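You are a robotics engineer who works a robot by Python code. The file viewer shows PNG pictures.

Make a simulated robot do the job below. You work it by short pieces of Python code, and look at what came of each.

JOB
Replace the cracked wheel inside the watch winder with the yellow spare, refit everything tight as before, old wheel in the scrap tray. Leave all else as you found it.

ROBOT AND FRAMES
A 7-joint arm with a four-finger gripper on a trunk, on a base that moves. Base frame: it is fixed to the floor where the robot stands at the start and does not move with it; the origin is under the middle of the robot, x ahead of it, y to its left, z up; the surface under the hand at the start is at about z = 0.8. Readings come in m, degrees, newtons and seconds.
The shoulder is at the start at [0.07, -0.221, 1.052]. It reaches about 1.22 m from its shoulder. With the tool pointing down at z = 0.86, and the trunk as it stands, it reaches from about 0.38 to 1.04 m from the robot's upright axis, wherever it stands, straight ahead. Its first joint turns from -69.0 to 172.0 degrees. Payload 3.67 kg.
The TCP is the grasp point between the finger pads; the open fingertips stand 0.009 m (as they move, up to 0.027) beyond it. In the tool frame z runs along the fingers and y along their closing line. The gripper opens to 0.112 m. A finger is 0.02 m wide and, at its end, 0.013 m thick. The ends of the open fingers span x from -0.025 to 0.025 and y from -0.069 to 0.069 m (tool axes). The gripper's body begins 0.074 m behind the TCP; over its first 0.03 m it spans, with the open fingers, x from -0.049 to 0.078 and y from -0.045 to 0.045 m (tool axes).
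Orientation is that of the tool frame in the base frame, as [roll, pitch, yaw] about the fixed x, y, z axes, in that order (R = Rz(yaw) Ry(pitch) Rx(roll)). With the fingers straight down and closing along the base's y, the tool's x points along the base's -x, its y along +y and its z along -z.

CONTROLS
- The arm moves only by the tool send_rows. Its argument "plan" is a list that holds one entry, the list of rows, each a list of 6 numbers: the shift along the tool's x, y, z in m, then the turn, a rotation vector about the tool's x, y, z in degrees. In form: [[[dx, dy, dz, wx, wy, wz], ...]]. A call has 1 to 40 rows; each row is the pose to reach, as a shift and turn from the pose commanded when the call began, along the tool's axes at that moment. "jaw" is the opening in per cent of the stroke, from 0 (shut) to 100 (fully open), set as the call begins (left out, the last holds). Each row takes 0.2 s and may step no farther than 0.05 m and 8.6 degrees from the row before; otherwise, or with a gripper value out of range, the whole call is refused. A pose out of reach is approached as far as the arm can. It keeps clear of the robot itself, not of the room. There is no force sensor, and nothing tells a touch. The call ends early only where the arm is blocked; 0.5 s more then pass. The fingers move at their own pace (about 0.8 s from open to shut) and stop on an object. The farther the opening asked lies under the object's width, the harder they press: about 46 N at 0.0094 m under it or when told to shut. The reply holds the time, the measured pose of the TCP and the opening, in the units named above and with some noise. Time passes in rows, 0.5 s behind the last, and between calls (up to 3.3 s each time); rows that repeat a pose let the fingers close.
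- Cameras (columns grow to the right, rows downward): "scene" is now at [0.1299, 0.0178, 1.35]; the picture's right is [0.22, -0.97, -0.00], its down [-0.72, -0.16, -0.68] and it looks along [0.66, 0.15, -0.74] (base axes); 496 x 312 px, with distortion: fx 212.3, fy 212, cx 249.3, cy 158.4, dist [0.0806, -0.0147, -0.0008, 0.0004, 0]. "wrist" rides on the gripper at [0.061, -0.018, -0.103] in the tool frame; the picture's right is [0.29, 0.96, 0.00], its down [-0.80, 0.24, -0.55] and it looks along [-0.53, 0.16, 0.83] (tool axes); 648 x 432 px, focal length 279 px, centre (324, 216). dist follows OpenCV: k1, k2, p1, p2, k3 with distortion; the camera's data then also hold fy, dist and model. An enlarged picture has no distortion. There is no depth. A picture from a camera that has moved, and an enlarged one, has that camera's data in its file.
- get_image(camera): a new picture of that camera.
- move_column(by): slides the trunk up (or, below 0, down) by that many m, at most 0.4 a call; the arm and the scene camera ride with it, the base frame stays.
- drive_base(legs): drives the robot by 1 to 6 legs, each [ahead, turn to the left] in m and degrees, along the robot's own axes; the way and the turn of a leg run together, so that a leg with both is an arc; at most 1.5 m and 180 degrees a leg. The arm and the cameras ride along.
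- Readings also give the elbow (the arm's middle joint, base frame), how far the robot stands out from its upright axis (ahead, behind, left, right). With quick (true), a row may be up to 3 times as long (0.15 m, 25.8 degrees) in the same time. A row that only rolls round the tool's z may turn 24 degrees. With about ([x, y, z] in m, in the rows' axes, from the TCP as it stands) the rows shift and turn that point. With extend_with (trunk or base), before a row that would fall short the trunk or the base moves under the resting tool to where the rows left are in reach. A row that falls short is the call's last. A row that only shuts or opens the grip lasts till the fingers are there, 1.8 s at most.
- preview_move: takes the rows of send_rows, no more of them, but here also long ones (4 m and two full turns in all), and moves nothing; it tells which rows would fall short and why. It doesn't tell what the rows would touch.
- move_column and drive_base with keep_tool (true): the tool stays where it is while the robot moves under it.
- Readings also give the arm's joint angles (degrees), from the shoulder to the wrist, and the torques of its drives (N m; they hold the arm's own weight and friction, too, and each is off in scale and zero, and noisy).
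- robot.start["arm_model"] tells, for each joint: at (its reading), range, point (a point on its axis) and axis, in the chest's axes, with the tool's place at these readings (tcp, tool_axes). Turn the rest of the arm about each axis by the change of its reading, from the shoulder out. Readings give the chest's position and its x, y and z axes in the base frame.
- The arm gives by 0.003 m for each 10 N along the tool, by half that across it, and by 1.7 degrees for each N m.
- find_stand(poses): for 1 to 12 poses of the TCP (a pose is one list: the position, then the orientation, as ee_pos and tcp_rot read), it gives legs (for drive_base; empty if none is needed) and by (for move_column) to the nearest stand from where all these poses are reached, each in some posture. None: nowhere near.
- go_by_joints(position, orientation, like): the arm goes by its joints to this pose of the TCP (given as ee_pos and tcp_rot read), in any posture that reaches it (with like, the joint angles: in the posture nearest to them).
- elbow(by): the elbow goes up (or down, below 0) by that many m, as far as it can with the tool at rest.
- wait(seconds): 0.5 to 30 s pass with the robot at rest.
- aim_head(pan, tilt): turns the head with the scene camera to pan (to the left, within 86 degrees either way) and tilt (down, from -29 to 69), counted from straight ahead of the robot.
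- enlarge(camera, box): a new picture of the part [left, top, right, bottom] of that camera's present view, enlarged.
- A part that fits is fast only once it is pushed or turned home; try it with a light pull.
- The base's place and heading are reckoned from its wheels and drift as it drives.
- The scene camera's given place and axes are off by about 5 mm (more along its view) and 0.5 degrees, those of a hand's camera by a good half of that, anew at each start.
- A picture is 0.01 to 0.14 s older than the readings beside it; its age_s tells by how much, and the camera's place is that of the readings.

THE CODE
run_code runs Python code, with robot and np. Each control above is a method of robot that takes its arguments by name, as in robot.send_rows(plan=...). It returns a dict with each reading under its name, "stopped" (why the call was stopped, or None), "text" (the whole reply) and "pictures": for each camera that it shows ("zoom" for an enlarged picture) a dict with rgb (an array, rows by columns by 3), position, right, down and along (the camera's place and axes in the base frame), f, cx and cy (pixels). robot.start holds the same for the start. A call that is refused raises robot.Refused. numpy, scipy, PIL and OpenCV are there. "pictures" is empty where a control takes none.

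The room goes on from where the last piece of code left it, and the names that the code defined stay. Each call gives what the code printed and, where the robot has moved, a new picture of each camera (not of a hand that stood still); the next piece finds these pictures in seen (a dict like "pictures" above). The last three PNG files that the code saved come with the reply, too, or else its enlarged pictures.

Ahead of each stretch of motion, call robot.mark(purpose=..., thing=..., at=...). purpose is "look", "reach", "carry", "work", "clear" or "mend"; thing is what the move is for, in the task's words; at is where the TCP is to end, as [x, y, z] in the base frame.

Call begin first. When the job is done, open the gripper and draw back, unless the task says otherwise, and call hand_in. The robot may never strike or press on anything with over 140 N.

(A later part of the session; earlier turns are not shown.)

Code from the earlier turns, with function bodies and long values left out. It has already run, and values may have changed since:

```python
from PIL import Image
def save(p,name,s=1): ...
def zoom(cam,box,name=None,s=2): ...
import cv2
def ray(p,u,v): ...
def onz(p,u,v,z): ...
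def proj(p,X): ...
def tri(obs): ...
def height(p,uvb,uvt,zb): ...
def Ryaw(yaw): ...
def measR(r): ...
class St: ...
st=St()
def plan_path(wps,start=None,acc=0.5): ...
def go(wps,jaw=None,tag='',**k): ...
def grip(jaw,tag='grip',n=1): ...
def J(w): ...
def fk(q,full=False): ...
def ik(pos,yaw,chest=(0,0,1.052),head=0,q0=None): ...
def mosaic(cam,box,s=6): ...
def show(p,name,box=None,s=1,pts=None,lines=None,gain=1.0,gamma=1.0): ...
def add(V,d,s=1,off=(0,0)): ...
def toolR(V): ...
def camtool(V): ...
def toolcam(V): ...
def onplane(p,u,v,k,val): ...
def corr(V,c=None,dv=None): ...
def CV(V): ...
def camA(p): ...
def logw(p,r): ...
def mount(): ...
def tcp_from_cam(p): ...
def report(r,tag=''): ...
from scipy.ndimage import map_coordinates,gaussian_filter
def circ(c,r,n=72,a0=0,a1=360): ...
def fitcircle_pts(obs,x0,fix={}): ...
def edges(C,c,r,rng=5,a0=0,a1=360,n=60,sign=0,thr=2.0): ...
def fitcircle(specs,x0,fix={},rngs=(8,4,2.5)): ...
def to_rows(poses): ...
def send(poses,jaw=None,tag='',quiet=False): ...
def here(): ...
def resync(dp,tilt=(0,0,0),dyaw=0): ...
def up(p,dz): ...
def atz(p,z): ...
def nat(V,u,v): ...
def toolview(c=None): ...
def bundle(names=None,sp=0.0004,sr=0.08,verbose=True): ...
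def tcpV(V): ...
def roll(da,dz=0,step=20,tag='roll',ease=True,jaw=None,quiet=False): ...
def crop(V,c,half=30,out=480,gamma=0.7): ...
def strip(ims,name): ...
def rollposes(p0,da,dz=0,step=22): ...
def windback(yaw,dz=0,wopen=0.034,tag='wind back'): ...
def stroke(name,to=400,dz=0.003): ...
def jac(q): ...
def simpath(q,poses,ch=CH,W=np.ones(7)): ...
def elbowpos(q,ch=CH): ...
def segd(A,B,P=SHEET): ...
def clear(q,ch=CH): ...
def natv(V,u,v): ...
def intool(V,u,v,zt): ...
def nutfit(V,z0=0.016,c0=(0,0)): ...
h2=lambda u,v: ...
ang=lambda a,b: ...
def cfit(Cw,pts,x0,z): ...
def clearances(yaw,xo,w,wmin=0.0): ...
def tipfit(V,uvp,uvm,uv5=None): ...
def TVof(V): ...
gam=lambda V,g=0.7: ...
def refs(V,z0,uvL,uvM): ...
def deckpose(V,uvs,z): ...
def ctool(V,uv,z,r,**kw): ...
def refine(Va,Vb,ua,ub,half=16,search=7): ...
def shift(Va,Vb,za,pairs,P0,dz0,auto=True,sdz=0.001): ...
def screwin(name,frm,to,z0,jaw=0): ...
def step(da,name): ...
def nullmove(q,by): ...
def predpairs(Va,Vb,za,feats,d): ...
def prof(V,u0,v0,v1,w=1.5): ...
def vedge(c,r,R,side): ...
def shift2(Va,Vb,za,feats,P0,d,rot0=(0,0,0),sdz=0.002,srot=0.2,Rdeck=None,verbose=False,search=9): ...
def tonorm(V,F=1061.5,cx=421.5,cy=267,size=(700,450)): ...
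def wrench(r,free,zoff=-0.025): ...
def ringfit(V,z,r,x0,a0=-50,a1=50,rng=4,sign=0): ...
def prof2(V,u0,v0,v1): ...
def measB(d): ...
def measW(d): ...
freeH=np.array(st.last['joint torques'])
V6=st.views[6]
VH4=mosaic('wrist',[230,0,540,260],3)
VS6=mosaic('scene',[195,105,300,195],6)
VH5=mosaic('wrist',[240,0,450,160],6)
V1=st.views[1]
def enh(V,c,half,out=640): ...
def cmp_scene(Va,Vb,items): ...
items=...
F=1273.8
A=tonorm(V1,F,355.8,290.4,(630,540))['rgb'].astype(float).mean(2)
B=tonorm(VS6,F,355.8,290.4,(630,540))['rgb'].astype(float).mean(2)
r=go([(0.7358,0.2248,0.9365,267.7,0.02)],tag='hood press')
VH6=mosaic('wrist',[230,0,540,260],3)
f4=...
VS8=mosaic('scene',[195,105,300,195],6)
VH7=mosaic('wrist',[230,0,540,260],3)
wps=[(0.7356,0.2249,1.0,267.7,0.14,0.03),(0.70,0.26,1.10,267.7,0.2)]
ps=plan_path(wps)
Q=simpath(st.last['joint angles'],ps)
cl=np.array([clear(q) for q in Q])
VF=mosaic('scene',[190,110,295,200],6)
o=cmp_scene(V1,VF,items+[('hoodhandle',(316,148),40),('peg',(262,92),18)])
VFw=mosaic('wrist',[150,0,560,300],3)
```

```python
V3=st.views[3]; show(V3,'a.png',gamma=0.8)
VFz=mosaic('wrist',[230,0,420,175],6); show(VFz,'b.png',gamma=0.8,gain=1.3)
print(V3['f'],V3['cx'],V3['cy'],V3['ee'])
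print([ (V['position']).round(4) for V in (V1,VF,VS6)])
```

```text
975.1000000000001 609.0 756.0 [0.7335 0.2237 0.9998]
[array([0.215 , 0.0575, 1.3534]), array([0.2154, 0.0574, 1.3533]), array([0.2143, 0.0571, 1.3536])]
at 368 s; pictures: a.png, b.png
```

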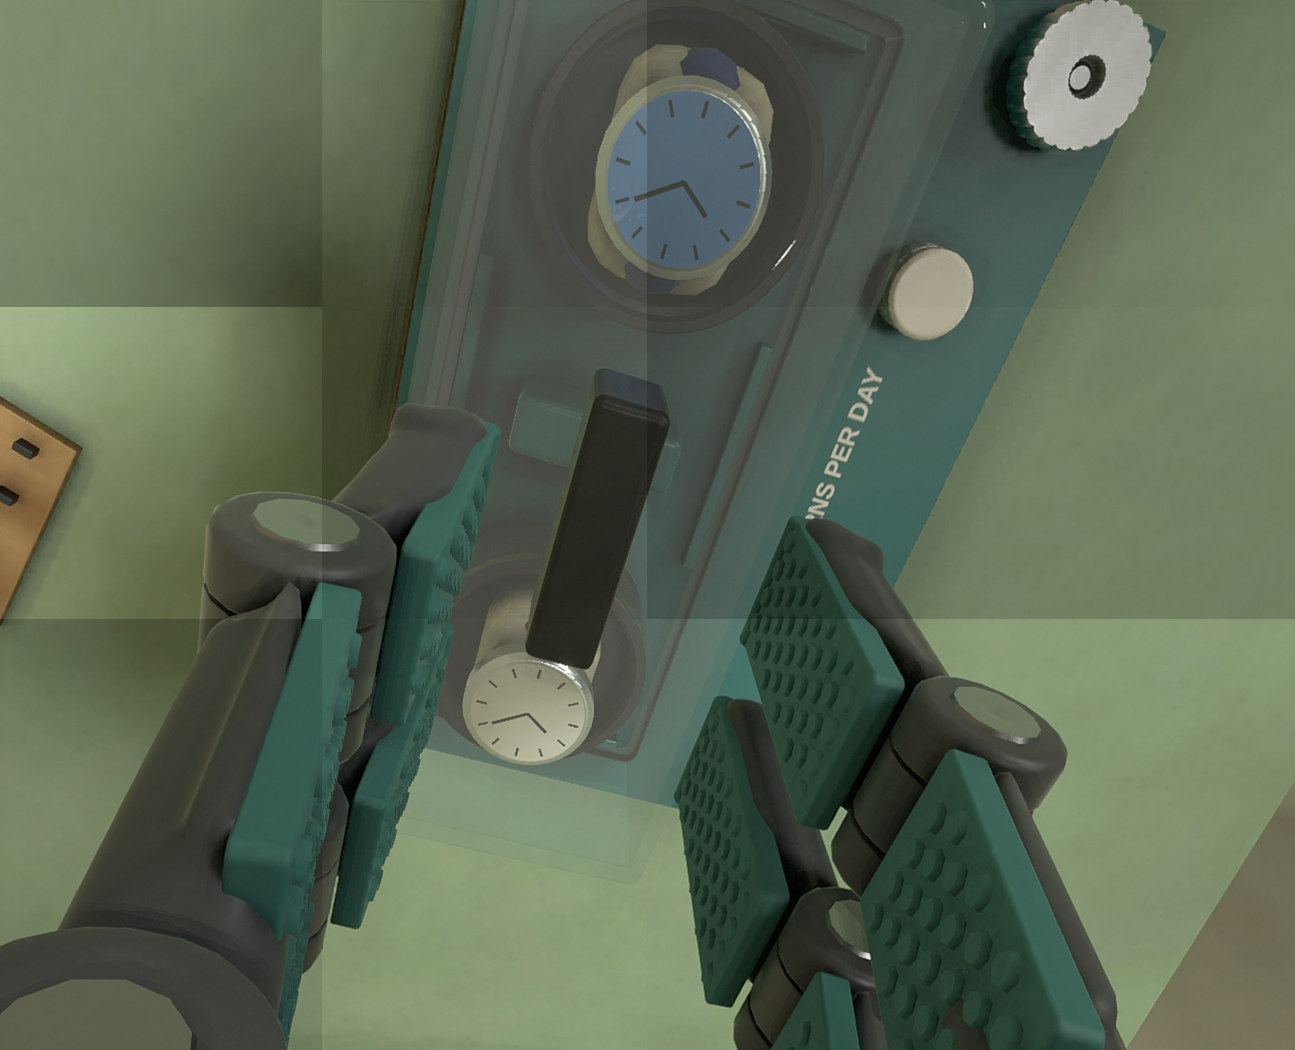

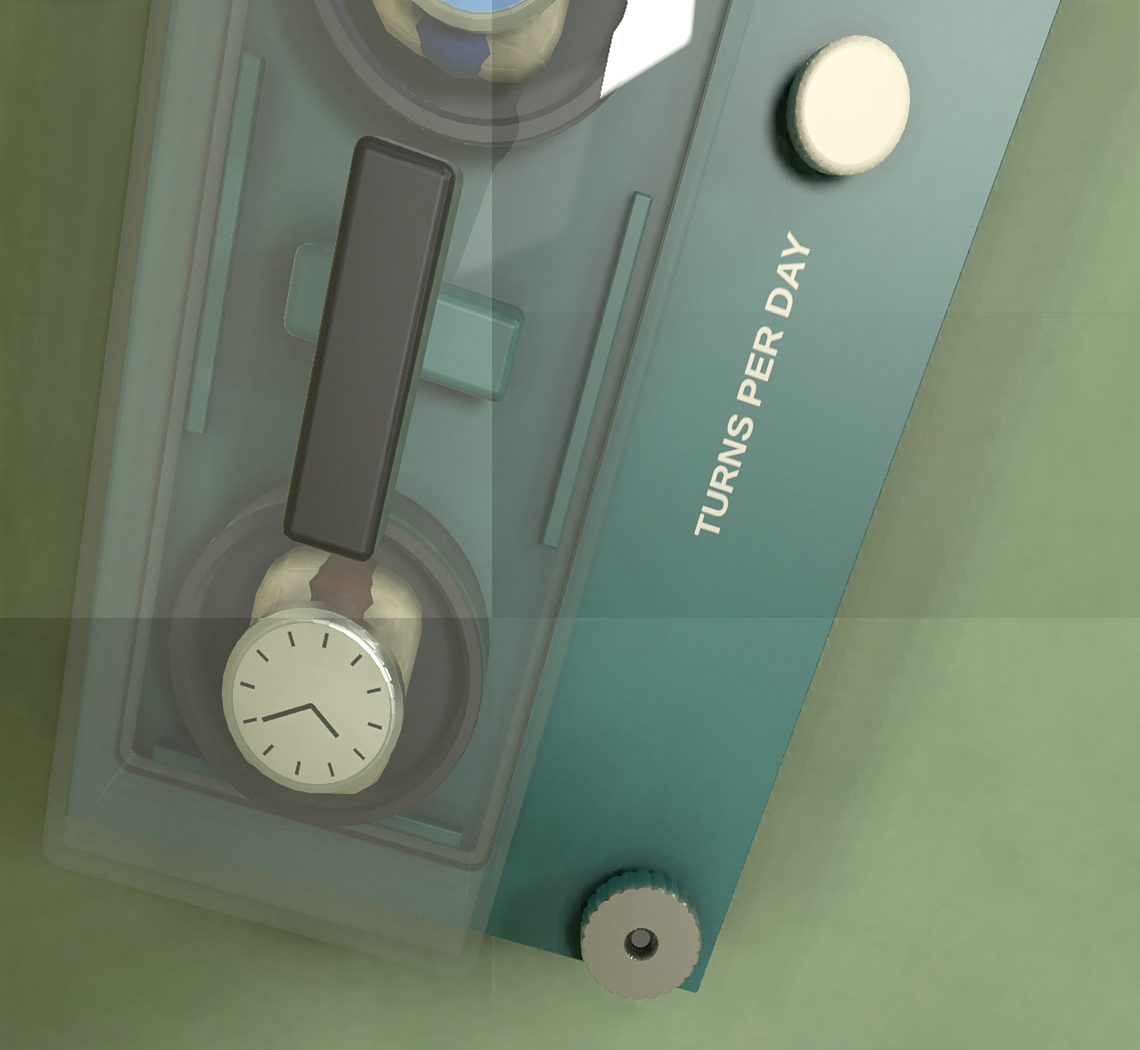

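```python
def rect(V,z,c,ang,hx=0.055,hy=0.11,ppm=5000,cal=True):
    C=CV(V) if cal else V
    xs=np.arange(-hx,hx,1/ppm); ys=np.arange(-hy,hy,1/ppm); X,Y=np.meshgrid(xs,ys,indexing='ij')
    a=np.radians(ang); P=np.c_[(c[0]-X*np.cos(a)+Y*np.sin(a)).ravel(),(c[1]-X*np.sin(a)-Y*np.cos(a)).ravel(),np.full(X.size,z)]
    uv=proj(C,P).reshape(X.shape+(2,)).astype(np.float32)-0.5
    return cv2.remap(V['rgb'],uv[...,0],uv[...,1],cv2.INTER_CUBIC)
def stretch(im,lo=None,hi=None):
    a=im.astype(float); m=a.sum(2)>0; lo,hi=np.percentile(a[m],2),np.percentile(a[m],88); return (np.clip((a-lo)/(hi-lo),0,1)*255).astype(np.uint8)
R0=rect(V3,0.8503,(0.734,0.2275),-2.4,ppm=6000); R1=rect(VFz,0.8503,(0.7352,0.2252),-2.0,ppm=6000)
Image.fromarray(stretch(R0)).save('a.png'); Image.fromarray(stretch(R1)).save('b.png')
print(CV(V3)['position'],CV(VFz)['position'])
for nm,Rr in (('start',R0),('now',R1)):
    g=Rr.astype(float).mean(2)
    for c0,c1 in ((770,820),(500,550)):
        pr=g[:,c0:c1].mean(1)
        print(nm,c0,'back',np.round(pr[60:150:2]).astype(int).tolist()); print(nm,c0,'front',np.round(pr[510:600:2]).astype(int).tolist())
```

```text
[0.7473 0.1603 1.1033] [0.7123 0.1947 1.2021]
start 770 back [58, 57, 58, 59, 59, 58, 57, 58, 66, 66, 66, 66, 65, 66, 68, 63, 59, 64, 67, 66, 66, 66, 65, 64, 62, 50, 59, 59, 59, 59, 59, 58, 58, 58, 58, 57, 54, 52, 50, 50, 50, 50, 50, 50, 51]
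start 770 front [53, 52, 51, 50, 48, 47, 46, 45, 43, 43, 45, 53, 63, 63, 63, 63, 63, 64, 65, 61, 60, 60, 60, 59, 58, 56, 55, 53, 48, 47, 51, 58, 63, 63, 63, 63, 62, 63, 64, 65, 65, 65, 65, 65, 65]
start 500 back [52, 52, 51, 52, 52, 51, 52, 52, 52, 52, 52, 52, 52, 51, 52, 51, 51, 51, 51, 51, 51, 51, 51, 51, 51, 51, 51, 52, 52, 52, 52, 51, 52, 52, 51, 51, 52, 53, 54, 54, 56, 57, 58, 60, 61]
start 500 front [52, 52, 51, 50, 48, 48, 47, 44, 43, 44, 50, 60, 63, 62, 62, 63, 63, 63, 63, 61, 59, 60, 59, 58, 57, 56, 55, 49, 47, 50, 56, 64, 65, 65, 65, 64, 64, 65, 66, 67, 67, 67, 67, 67, 67]
now 770 back [78, 78, 77, 77, 76, 77, 77, 77, 78, 78, 78, 77, 76, 74, 70, 65, 65, 78, 76, 76, 75, 74, 73, 71, 63, 62, 68, 74, 73, 73, 73, 73, 73, 72, 71, 61, 58, 58, 63, 63, 63, 64, 64, 64, 65]
now 770 front [76, 76, 76, 75, 74, 71, 64, 56, 50, 49, 60, 87, 85, 86, 85, 86, 86, 87, 69, 63, 76, 75, 76, 76, 75, 72, 67, 61, 57, 48, 66, 74, 81, 80, 81, 82, 82, 85, 86, 84, 82, 79, 84, 85, 86]
now 500 back [77, 77, 76, 77, 76, 77, 77, 77, 77, 77, 76, 75, 73, 69, 65, 66, 76, 75, 75, 74, 73, 72, 71, 61, 58, 64, 73, 74, 75, 74, 75, 75, 74, 76, 72, 60, 59, 62, 63, 63, 64, 64, 64, 64, 64]
now 500 front [62, 61, 61, 61, 59, 56, 51, 47, 46, 48, 65, 71, 70, 71, 71, 71, 71, 72, 62, 60, 63, 64, 64, 64, 62, 59, 56, 54, 47, 56, 63, 65, 65, 66, 67, 68, 69, 69, 70, 68, 65, 66, 66, 67, 68]
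at 368 s; pictures: a.png, b.png
```

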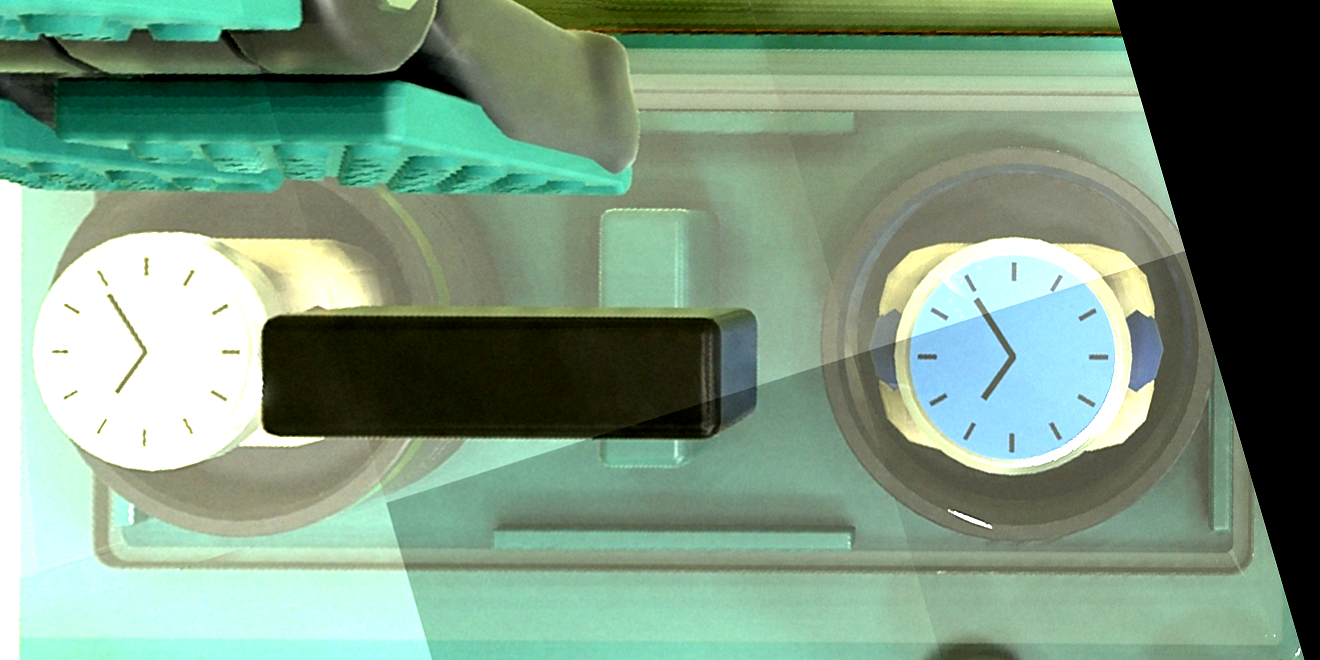

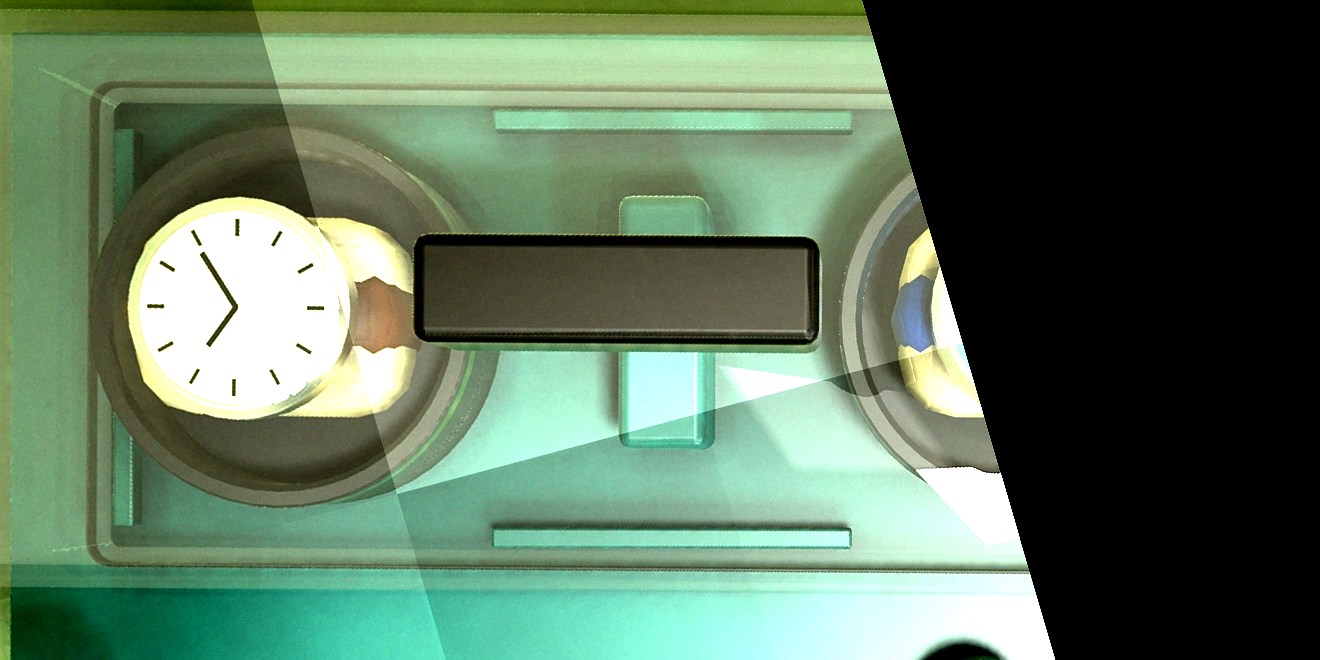

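```python
VF2=mosaic('scene',[208,132,290,180],6)
def deckpose(V,guess):
    return guess
S={}
for nm,V,c,ang in (('start',V1,(0.734,0.2275),-2.4),('start4',st.views[4],(0.734,0.2275),-2.4),('now',VF2,(0.7352,0.2252),-2.0),('nowF',VF,(0.7352,0.2252),-2.0)):
    S[nm]=rect(V,0.8463,c,ang,hx=0.09,hy=0.125,ppm=5000,cal=False) if False else rect(dict(V,id=-1),0.8463,c,ang,hx=0.09,hy=0.125,ppm=5000)
Image.fromarray(np.vstack([stretch(S['start'])[480:900],stretch(S['now'])[480:900]])).save('a.png')
for nm in S:
    g=S[nm].astype(float).mean(2)
    for c0,c1 in ((250,330),(520,700),(900,960)):
        pr=gaussian_filter(g[:,c0:c1].mean(1),1.0); d=np.gradient(pr)
        from scipy.signal import find_peaks
        pk,_=find_peaks(np.abs(d[560:880]),height=0.6); out=[]
        for i in pk+560:
            a,b,c=np.abs(d[i-1:i+2]); out.append((round(float(i+0.5*(a-c)/(a-2*b+c))/5,2),round(float(d[i]),1)))
        print(nm,c0,out)
```

```text
start 250 [(117.49, 0.6), (122.91, -1.1), (125.85, 1.4), (127.25, -8.7), (128.61, 1.4), (129.56, -1.7), (130.87, 8.2), (132.1, -1.1)]
start 520 [(119.75, 1.8), (121.86, 1.6), (123.05, -5.2), (124.96, -1.4), (126.32, 1.0), (127.64, -6.2), (128.89, 1.0), (129.81, -1.7), (131.05, 8.4), (132.27, -1.0), (133.3, 0.7), (133.96, 0.6), (135.94, 0.6), (151.26, -3.1), (152.4, 19.9), (153.46, -10.0), (154.39, 6.0), (155.25, -5.4), (156.06, 5.1), (157.06, -14.9), (158.21, 2.3)]
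start 900 [(116.5, 1.5), (118.3, 0.8), (120.4, 0.8), (125.5, -0.9), (126.34, 0.8), (127.68, -8.0), (129.03, 1.1), (130.0, -1.6), (131.25, 7.7), (132.42, -1.2), (133.85, 3.2), (135.53, 1.9), (137.19, 1.6), (146.23, 0.6), (147.28, -0.9), (147.9, -1.1), (148.82, -0.8), (151.86, -1.7), (152.6, 0.6), (153.66, 2.6), (154.49, -1.8), (155.54, -1.0), (158.22, -0.9), (160.06, -1.2), (161.22, -1.4), (162.44, -3.1), (164.23, 1.1), (165.91, 0.6)]
start4 250 []
start4 520 []
start4 900 []
now 250 [(117.15, 0.6), (119.91, 0.7), (121.25, -1.1), (123.93, 1.7), (125.36, -8.4), (126.83, 1.0), (127.69, -1.4), (128.99, 6.3)]
now 520 [(112.66, 0.8), (119.12, 1.9), (121.17, 1.8), (122.55, -5.8), (124.37, 1.9), (125.82, -6.1), (127.23, 0.7), (128.04, -1.1), (129.37, 5.1), (131.37, 1.0), (134.85, 0.6), (149.57, 0.7), (150.55, -3.8), (151.8, 17.8), (153.01, -6.4), (153.9, 2.4), (154.64, -2.7), (155.42, 3.0), (156.6, -13.5), (157.89, 2.4)]
now 900 [(114.91, 1.4), (117.68, 0.9), (119.95, 0.6), (123.77, -0.6), (126.0, -7.9), (127.44, 1.0), (128.29, -1.4), (129.62, 5.9), (133.38, 2.3), (134.19, 2.4), (134.86, 2.4), (136.3, 1.5), (146.41, -1.4), (148.25, -2.2), (149.82, 1.9), (151.51, -1.9), (152.98, 0.9), (153.83, -1.3), (156.52, -0.7), (157.57, -0.7), (158.54, -1.1), (159.81, -1.0), (161.65, -2.5), (163.42, 1.0)]
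nowF 250 [(119.88, 0.6), (121.13, -1.1), (123.87, 1.4), (125.21, -8.6), (126.58, 1.5), (127.6, -1.5), (128.88, 6.0)]
nowF 520 [(112.53, 0.8), (119.01, 1.9), (121.16, 1.8), (122.39, -6.1), (124.37, 1.2), (125.72, -6.2), (126.99, 1.1), (127.96, -1.2), (129.22, 5.4), (131.06, 1.3), (134.07, 0.6), (150.55, -3.2), (151.73, 19.1), (152.8, -10.2), (153.67, 6.6), (154.53, -5.8), (155.34, 5.0), (156.39, -14.4), (157.61, 2.2)]
nowF 900 [(114.76, 1.6), (117.7, 0.8), (119.5, 0.9), (123.81, -0.9), (125.85, -7.8), (127.21, 1.2), (128.21, -1.4), (129.5, 5.8), (131.31, 0.7), (133.07, 2.7), (134.81, 2.0), (137.97, 0.8), (142.16, 0.8), (146.62, -1.4), (148.85, 0.6), (149.93, 0.9), (150.96, 1.3), (151.64, -2.3), (152.3, 1.4), (152.96, -1.1), (154.02, -1.6), (156.55, -0.7), (158.48, -1.4), (159.8, -1.8), (161.53, -3.2), (162.78, 0.9)]
at 368 s; pictures: a.png
```

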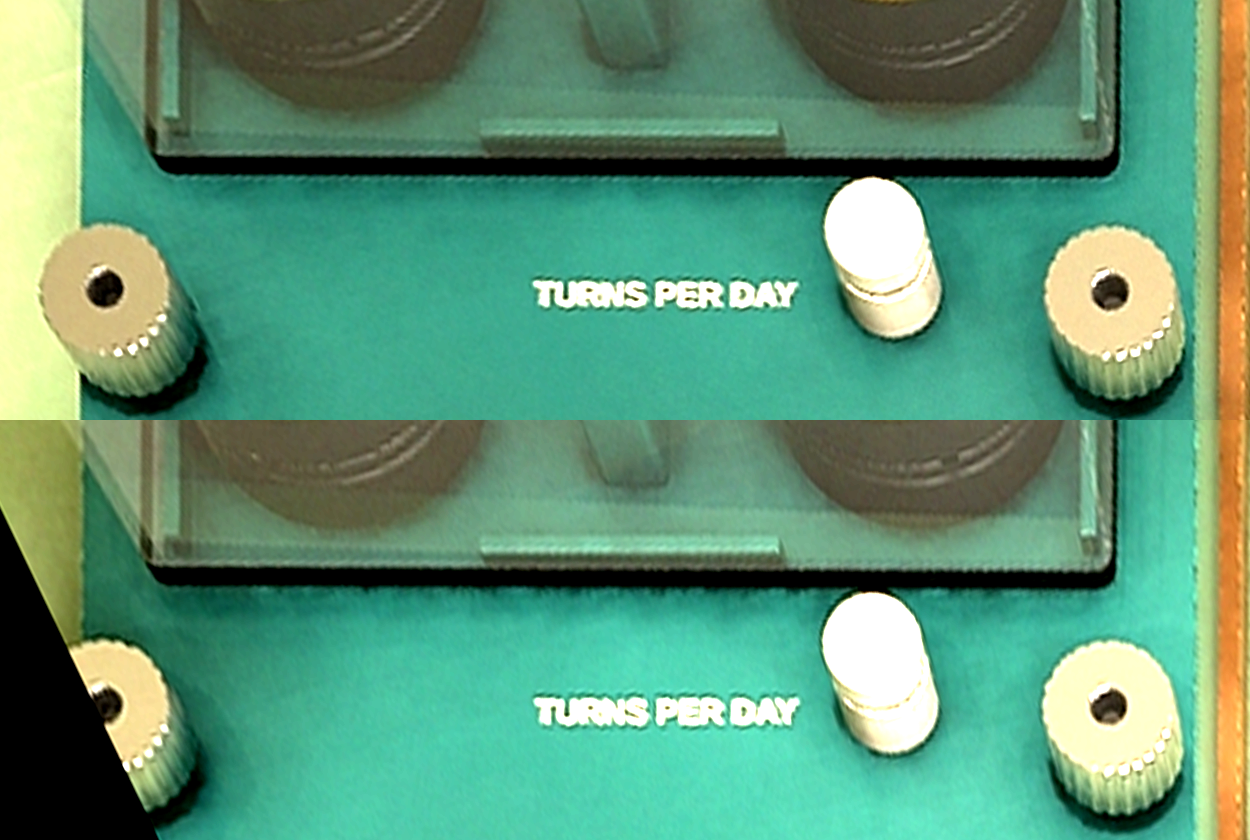

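```python
robot.mark(purpose='mend',thing='hood: push it fully home',at=[0.7353,0.2250,0.955])
go([(0.7347,0.2222,1.03,267.5,0.2,0.02),(0.7347,0.2222,1.0,267.5,0.1)],jaw=J(0.0405),tag='above hood3')
box3=[324-609/3.5,216-756/3.5]; print(box3)
VH8=mosaic('wrist',[150,0,520,300],3.5); print(VH8['cx'],VH8['cy'],VH8['f'])
fdeck=[((868,382),0.0),((850,425),0.0),((835,470),0.0),((820,505),0.0),((765,352),0.004,12),((690,558),0.004,12),((862,42),0.004,12),((485,262),0.004,12),((1158,36),0.0,12),((520,440),0.02,14),((668,450),0.02,12)]
za=0.9998-0.8463
Pd8,rd8=shift2(V3,VH8,za,fdeck,(0,0,za),(0,0,0),search=14,srot=0.3)
fh=[((602,378),0.0655,12),((660,388),0.0655,12),((600,402),0.0855,10),((664,420),0.0855,10),((533,648),0.0855,12),((590,662),0.0855,12),((890,25),0.002,16),((628,752),0.002,14)]
Ph8,rh8=shift2(V3,VH8,za,fh,(0,0,za),Pd8-[0,0,za],rot0=rd8,search=12,srot=0.15)
print('hood - deck',((Ph8-Pd8)*1000).round(2),(rh8-rd8).round(2))
show(VH8,'a.png',gamma=0.8)
VS9=mosaic('scene',[208,132,290,180],6)
```

```text
above hood3 t=369.4 cmd=[0.7347 0.2222 1.    ] yaw=267.5 err=[ 0.   0.1 -0.6] [ 0.3 -0.   0.1] camerr=[-1.9 -0.  -0.6] [ 0.24 -0.04  0.08] w=0.0406 stop=None
   q=[134.7, 26.5, 52.7, 107.2, -54.1, -68.8, -5.6] tau=[50.83, -7.64, 15.55, -14.88, -0.02, 0.27, -0.01]
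[150.0, 0.0]
609.0 756.0 975.1000000000001
  P mm [  1.5   -0.64 151.7 ] rot [-0.17 -0.01 -0.17] n 10 rms 0.37
  P mm [  1.12  -0.62 150.62] rot [-0.16  0.21  0.29] n 6 rms 1.62
hood - deck [-0.38  0.02 -1.08] [0.   0.22 0.46]
at 369 s; pictures: scene, wrist, a.png
```

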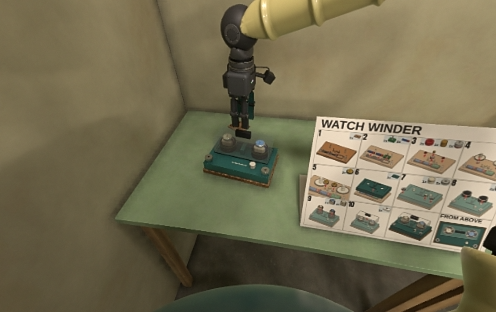

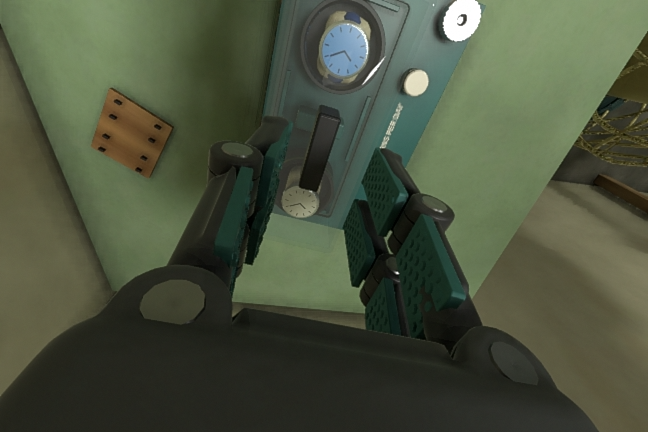

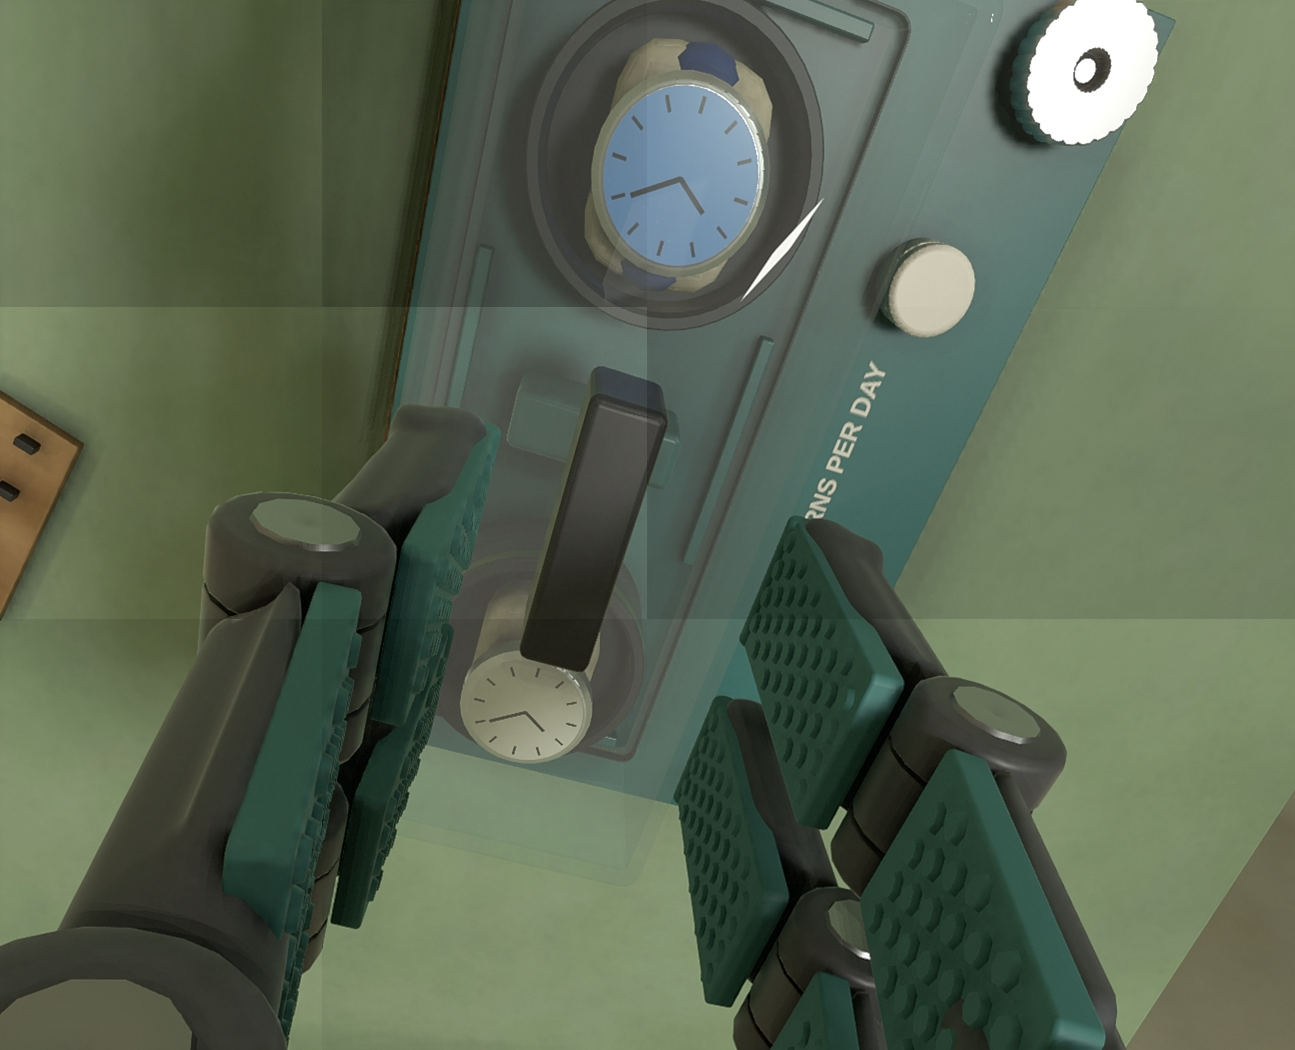

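```python
hc=[(591,393),(670,415),(585,674),(517,655)]
for z in (0.063,0.0657,0.068):
    X=np.array([intool(VH8,*p,z) for p in hc]); print(z,(X.mean(0)*1000).round(2),'w',np.linalg.norm(X[0]-X[1]).round(4),np.linalg.norm(X[2]-X[3]).round(4),'l',np.linalg.norm(X[0]-X[3]).round(4),'ang',np.degrees(np.arctan2(*((X[0]+X[1]-X[2]-X[3])[[1,0]]))).round(2))
robot.mark(purpose='reach',thing='hood handle',at=[0.7356,0.2245,0.943])
go([(0.7356,0.2245,0.9435,267.6,0.09)],jaw=J(0.026),tag='hood down3')
freeH2=np.array(st.last['joint torques'])
VH9=mosaic('wrist',[230,0,540,260],3)
print('handle against the last release',[(refine(VH7,VH9,p,p,half=14,search=14)[0]-p).round(1) for p in ((280,388),(355,455),(265,712))])
strip([crop(VH4,(325,185),70,480,0.6),crop(VH7,(325,185),70,480,0.6),crop(VH9,(325,185),70,480,0.6)],'a.png')
```

```text
0.063 [-1.76 -1.7  63.  ] w 0.0135 0.0136 l 0.0504 ang -0.11
0.0657 [-2.79 -1.46 65.7 ] w 0.0137 0.0138 l 0.0512 ang -0.11
0.068 [-3.67 -1.26 68.  ] w 0.0139 0.014 l 0.0519 ang -0.11
hood down3 t=370.6 cmd=[0.7356 0.2245 0.9435] yaw=267.6 err=[ 0.8  0.2 -0.8] [ 0.3 -0.  -0. ] camerr=[-0.8 -1.5 -0.8] [ 0.14  0.05 -0.09] w=0.0262 stop=None
   q=[131.4, 25.8, 50.9, 108.7, -57.7, -64.5, -3.7] tau=[52.87, -6.83, 15.83, -13.6, -0.04, 0.3, 0.06]
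handle against the last release [array([-1.2,  8.2]), array([-4.1,  9.3]), array([-2.2,  4.1])]
at 371 s; pictures: scene, wrist, a.png
```

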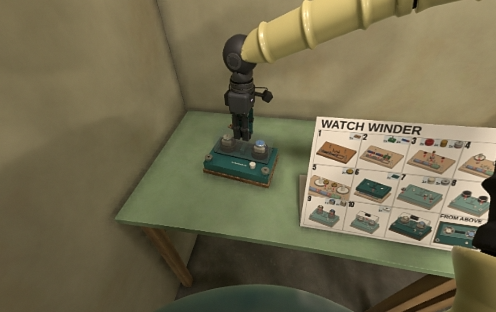

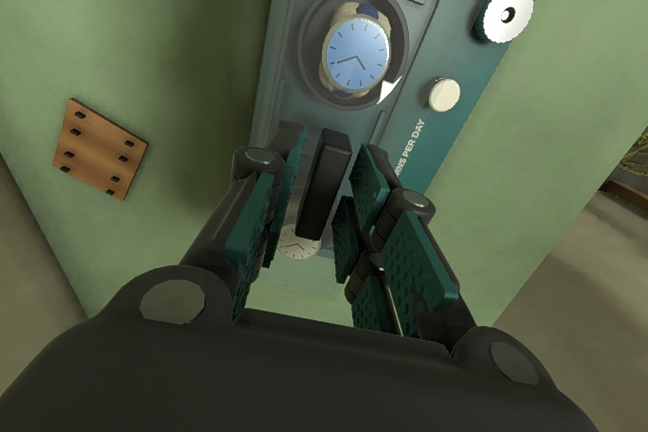

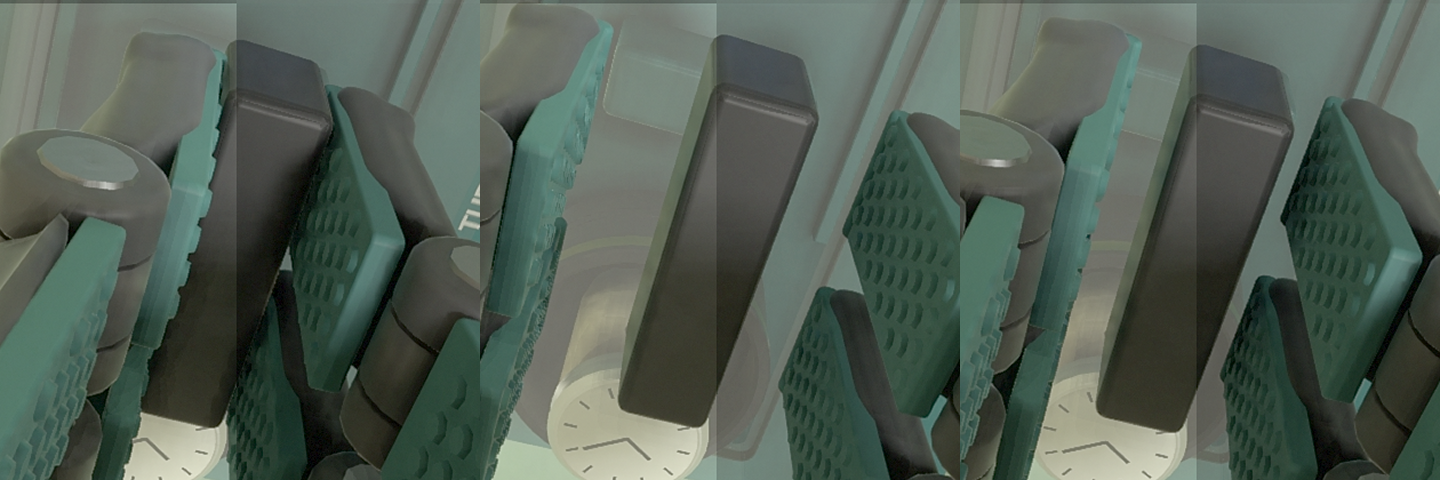

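```python
st_=here(); send([[0.7353,0.2246,0.9435,267.6]],0,'hood grip3'); print(wrench(st.last,freeH2,-0.095).round(2))
VH10=mosaic('wrist',[230,0,540,260],3)
robot.mark(purpose='work',thing='press the hood home',at=[0.7353,0.2246,0.928])
r=go([(0.7353,0.2246,0.9280,267.6,0.025)],tag='hood press2'); print(wrench(r,freeH2,-0.095).round(2))
VH11=mosaic('wrist',[230,0,540,260],3)
f10=[((572,368),0.0),((549,418),0.0),((522,473),0.0),((495,533),0.0),((826,42),0.009),((645,283),0.0161,30),((459,336),0.004,12),((157,243),0.004,12),((381,168),0.052,30)]
P11,r11=shift2(VH10,VH11,0.097,f10,(0,0,0.097),(0,0,-0.0005),sdz=0.004,search=10)
print('hood in grip',[(refine(VH10,VH11,p,p,half=16)[0]-p).round(1) for p in ((280,392),(355,458),(265,716))])
def rimcheck(V):
    g=rect(dict(V,id=-1),0.8463,(0.7352,0.2252),-2.0,hx=0.09,hy=0.125,ppm=5000).astype(float).mean(2); out=[]
    def edge(c0,c1,lo,hi,sg):
        d=sg*np.gradient(gaussian_filter(g[:,c0:c1].mean(1),1.0)); i=int(lo*5)+int(d[int(lo*5):int(hi*5)].argmax()); a,b,c=d[i-1:i+2]; return (i+0.5*(a-c)/(a-2*b+c))/5
    t=edge(520,700,150,154,1)
    return [round(t-edge(c0,c1,124.5,128.8,-1),2) for c0,c1 in ((250,330),(520,700),(900,960))]
VS10=mosaic('scene',[208,132,290,180],6); print('text-to-rim: start [25.15, 24.76, 24.72] before',rimcheck(VS9),'now',rimcheck(VS10))
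show(VS10,'a.png',s=2.5)
```

```text
hood grip3 t=371.4 cmd=[0.7353 0.2246 0.9435] yaw=267.6 err=[-0.7  0.1 -0.1] [ 0.3 -0.  -0. ] camerr=[-0.1 -0.7 -0.2] [ 0.15  0.   -0.08] w=0.0141 stop=None
   q=[131.4, 25.8, 50.9, 108.6, -57.7, -64.5, -3.7] tau=[52.24, -7.09, 15.86, -14.22, -0.03, 0.25, -0.06]
[ 0.32  0.17 -0.07 -0.04  0.13  0.1 ]
hood press2 t=372.4 cmd=[0.7353 0.2246 0.928 ] yaw=267.6 err=[-0.7  0.2 15.4] [ 0.2 -0.1 -0.1] camerr=[-0.6 -2.1 15.9] [ 0.21 -0.08 -0.15] w=0.0141 stop=None
   q=[131.3, 25.5, 50.6, 108.5, -57.6, -64.3, -3.8] tau=[24.08, -15.57, 4.11, -3.96, 0.05, 1.23, -0.01]
[ -1.03   5.93 -42.23  -0.49  -0.24   0.11]
  P mm [-0.    0.09 96.95] rot [-0.06  0.01 -0.07] n 9 rms 0.14
hood in grip [array([ 0. , -0.1]), array([-0.2, -0.1]), array([0.1, 0.1])]
text-to-rim: start [25.15, 24.76, 24.72] before [np.float64(26.46), np.float64(26.0), np.float64(25.82)] now [np.float64(26.45), np.float64(26.01), np.float64(25.85)]
at 372 s; pictures: scene, wrist, a.png
```

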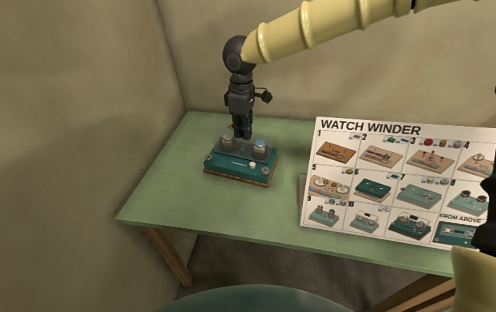

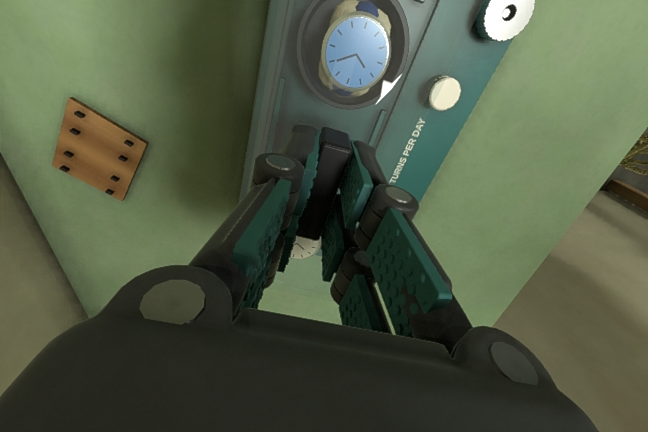

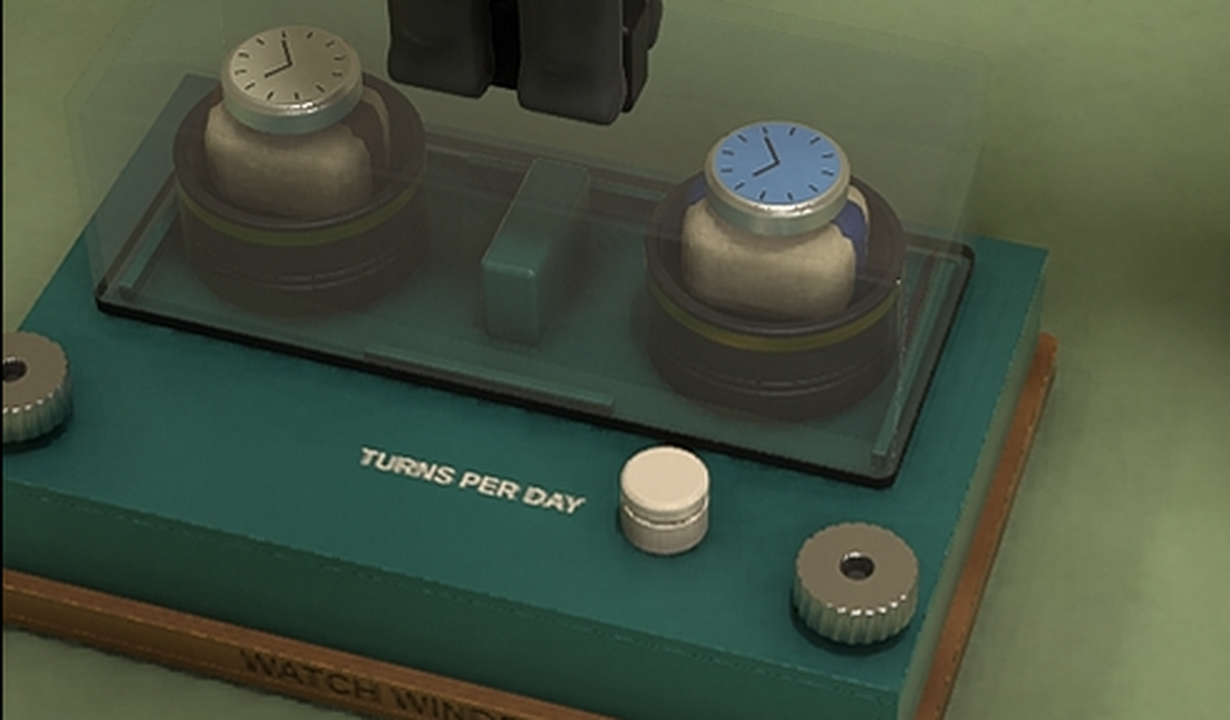

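```python
robot.mark(purpose='work',thing='light pull on the hood',at=[0.7353,0.2246,0.9452])
r=send([[0.7353,0.2246,z,267.6] for z in (0.932,0.938,0.942,0.9442,0.9452)],tag='hood light pull'); print(wrench(r,freeH2,-0.095).round(2))
VH12=mosaic('wrist',[230,0,540,260],3)
P12,r12=shift2(VH10,VH12,0.097,f10,(0,0,0.097),(0,0,0.0005),sdz=0.004,search=10)
VS11=mosaic('scene',[208,132,290,180],6); print('now',rimcheck(VS11))
show(VS11,'a.png',s=2.5)
```

```text
hood light pull t=373.5 cmd=[0.7353 0.2246 0.9452] yaw=267.6 err=[-0.7  0.2 -1.8] [ 0.2 -0.2 -0.1] camerr=[-0.6 -2.1 -1.3] [ 0.2  -0.1  -0.16] w=0.0141 stop=None
   q=[131.4, 25.7, 50.9, 108.7, -57.9, -64.5, -3.4] tau=[54.34, -8.76, 17.45, -15.78, 0.15, 0.86, -0.07]
[ 0.33  2.39  2.61 -0.11  0.23  0.09]
  P mm [-0.01  0.19 97.03] rot [-0.15  0.02 -0.07] n 9 rms 0.65
now [np.float64(26.47), np.float64(26.0), np.float64(25.83)]
at 374 s; pictures: scene, wrist, a.png
```

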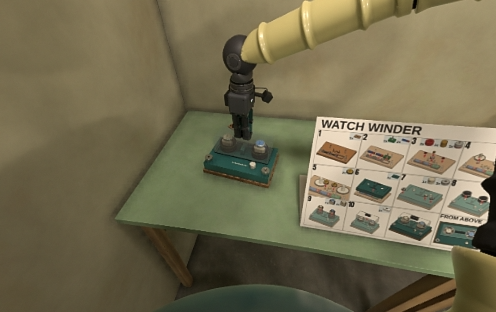

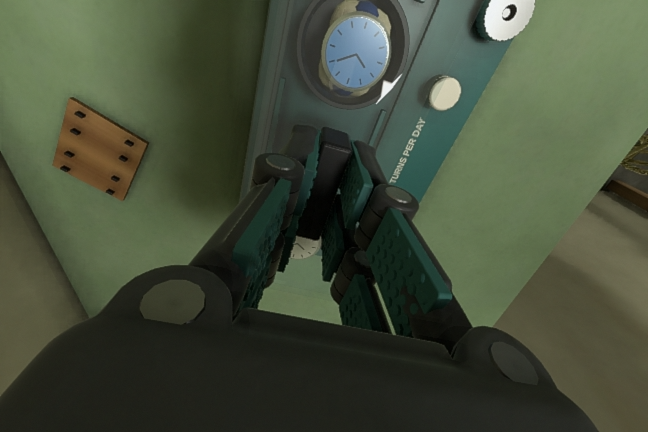

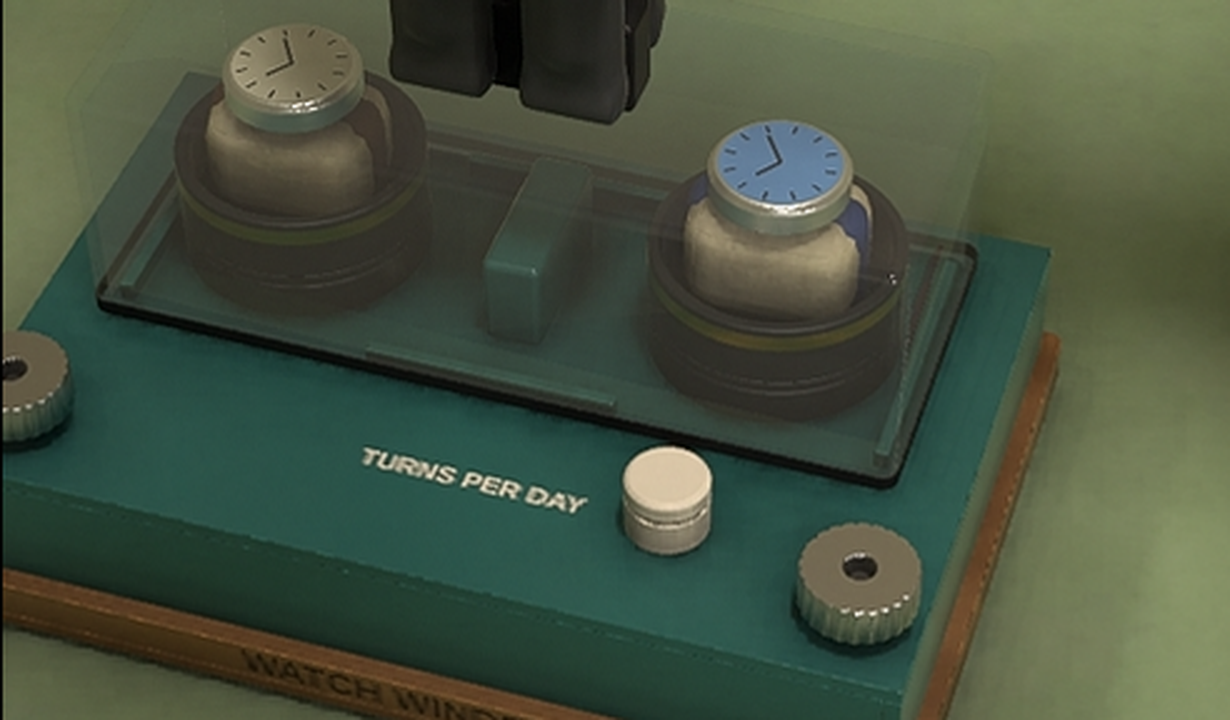

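```python
r=send([[0.7353,0.2244,0.9460,267.6]],tag='hood light pull2'); print(wrench(r,freeH2,-0.095).round(2))
VH13=mosaic('wrist',[230,0,540,260],3)
P13,r13=shift2(VH10,VH13,0.097,f10,(0,0,0.097),(0,0,0.0005),sdz=0.004,search=10)
VS12=mosaic('scene',[208,132,290,180],6); print('now',rimcheck(VS12))
show(VS12,'a.png',s=2.5)
```

```text
hood light pull2 t=373.9 cmd=[0.7353 0.2244 0.946 ] yaw=267.6 err=[-0.7  0.4 -2.6] [ 0.2 -0.2 -0.1] camerr=[-0.5 -1.9 -2.1] [ 0.21 -0.09 -0.16] w=0.0141 stop=None
   q=[131.4, 25.7, 50.9, 108.8, -57.8, -64.4, -3.4] tau=[57.08, -6.13, 16.58, -16.27, -0.15, -0.41, -0.2]
[ 1.12 -2.34  6.8   0.01  0.32  0.19]
  P mm [-0.    0.19 97.03] rot [-0.14  0.02 -0.07] n 9 rms 0.66
now [np.float64(26.43), np.float64(26.01), np.float64(25.85)]
at 374 s; pictures: scene, wrist, a.png
```

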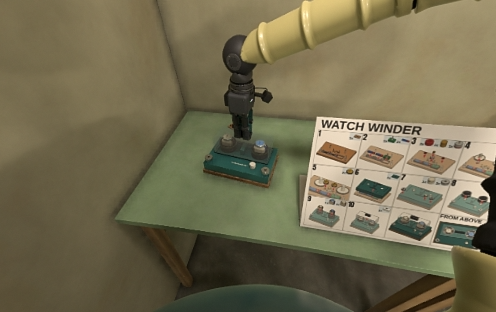

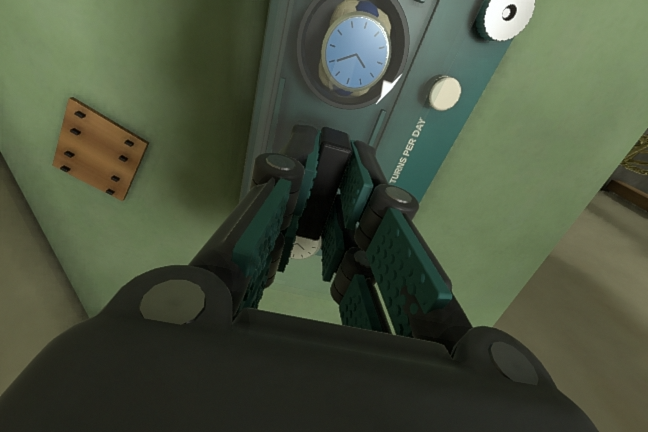

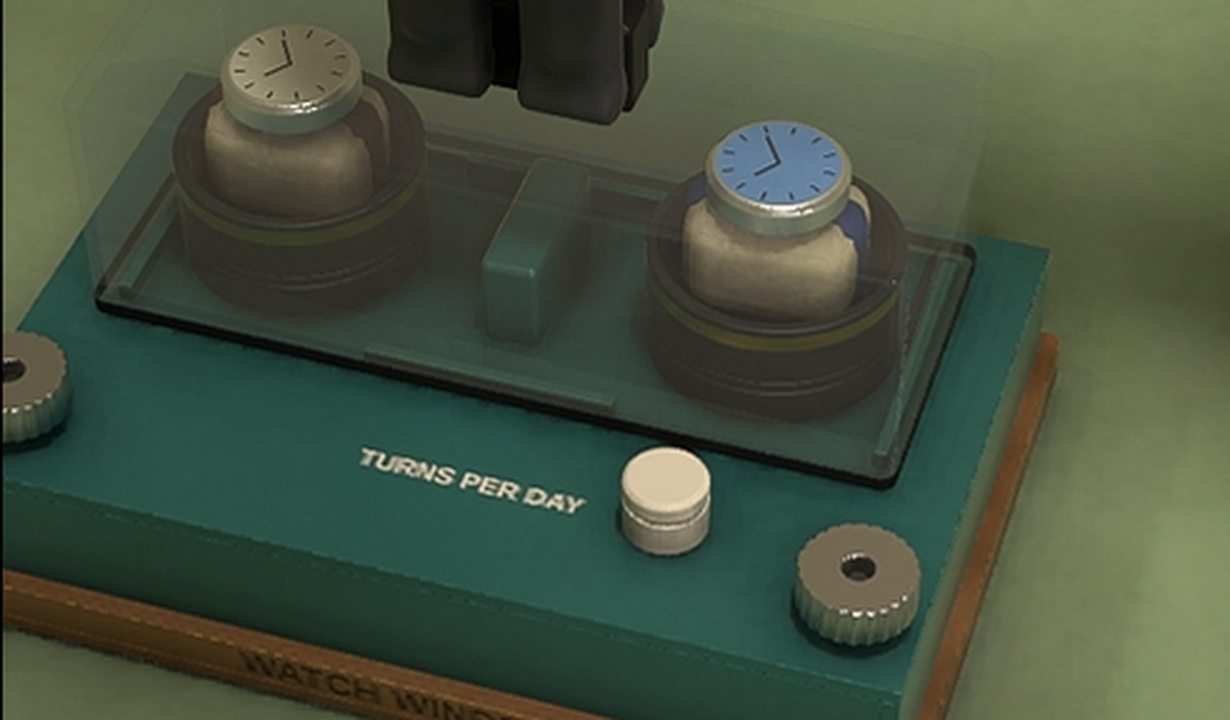

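```python
items2=[('baseText1',(225,404),16),('baseText2',(300,422),16),('baseFL',(82,360),9),('baseFR',(462,462),9),('baseBR',(524,273),7),('skirtFR',(459,443),5),('skirtFL',(86,349),5),('deckFR',(460,409),6),('deckFL',(80,316),6),('deckBR',(520,234),8),('deckBL',(181,164),6),('text',(290,324),16),('nutR',(446,366),26),('nutRhole',(446,361),8),('nutL',(108,285),24),('nutLhole',(108,279),8),('knob',(370,340),14),('knobtop',(370,323),16)]
o=cmp_scene(V1,VF,items2)
A=tonorm(V1,1273.8,355.8,290.4,(630,540))['rgb']; B=tonorm(VF,1273.8,355.8-4.5,290.4+1.5,(630,540))['rgb']
def cr(I,b,s=5): return Image.fromarray((np.clip(I/255.*1.8,0,1)**0.8*255).astype(np.uint8)).crop(b).resize(((b[2]-b[0])*s,(b[3]-b[1])*s),Image.BICUBIC)
strip([cr(A,(340,300,480,480)),cr(B,(340,300,480,480))],'a.png')
strip([cr(A,(65,250,205,400)),cr(B,(65,250,205,400))],'b.png')
```

```text
baseText1  [ 5.98 -1.22] 0.96
baseText2  [ 5.56 -1.94] 0.97
baseFL     [ 4.82 -0.19] 0.97
baseFR     [ 5.49 -3.51] 0.93
baseBR     [ 3.81 -2.8 ] 0.87
skirtFR    [ 6.59 -3.23] 0.98
skirtFL    [4.97 0.05] 0.97
deckFR     [ 6.88 -3.01] 0.97
deckFL     [ 5.25 -0.03] 0.96
deckBR     [ 3.26 -2.84] 0.98
deckBL     [ 2.5  -0.49] 0.95
text       [ 5.8  -1.38] 0.94
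nutR       [ 6.01 -3.19] 0.95
nutRhole   [ 5.34 -3.08] 0.98
nutL       [ 3.85 -0.34] 0.86
nutLhole   [ 4.56 -0.75] 0.97
knob       [ 4.95 -2.7 ] 0.98
knobtop    [ 4.86 -2.62] 0.99
at 374 s; pictures: a.png, b.png
```

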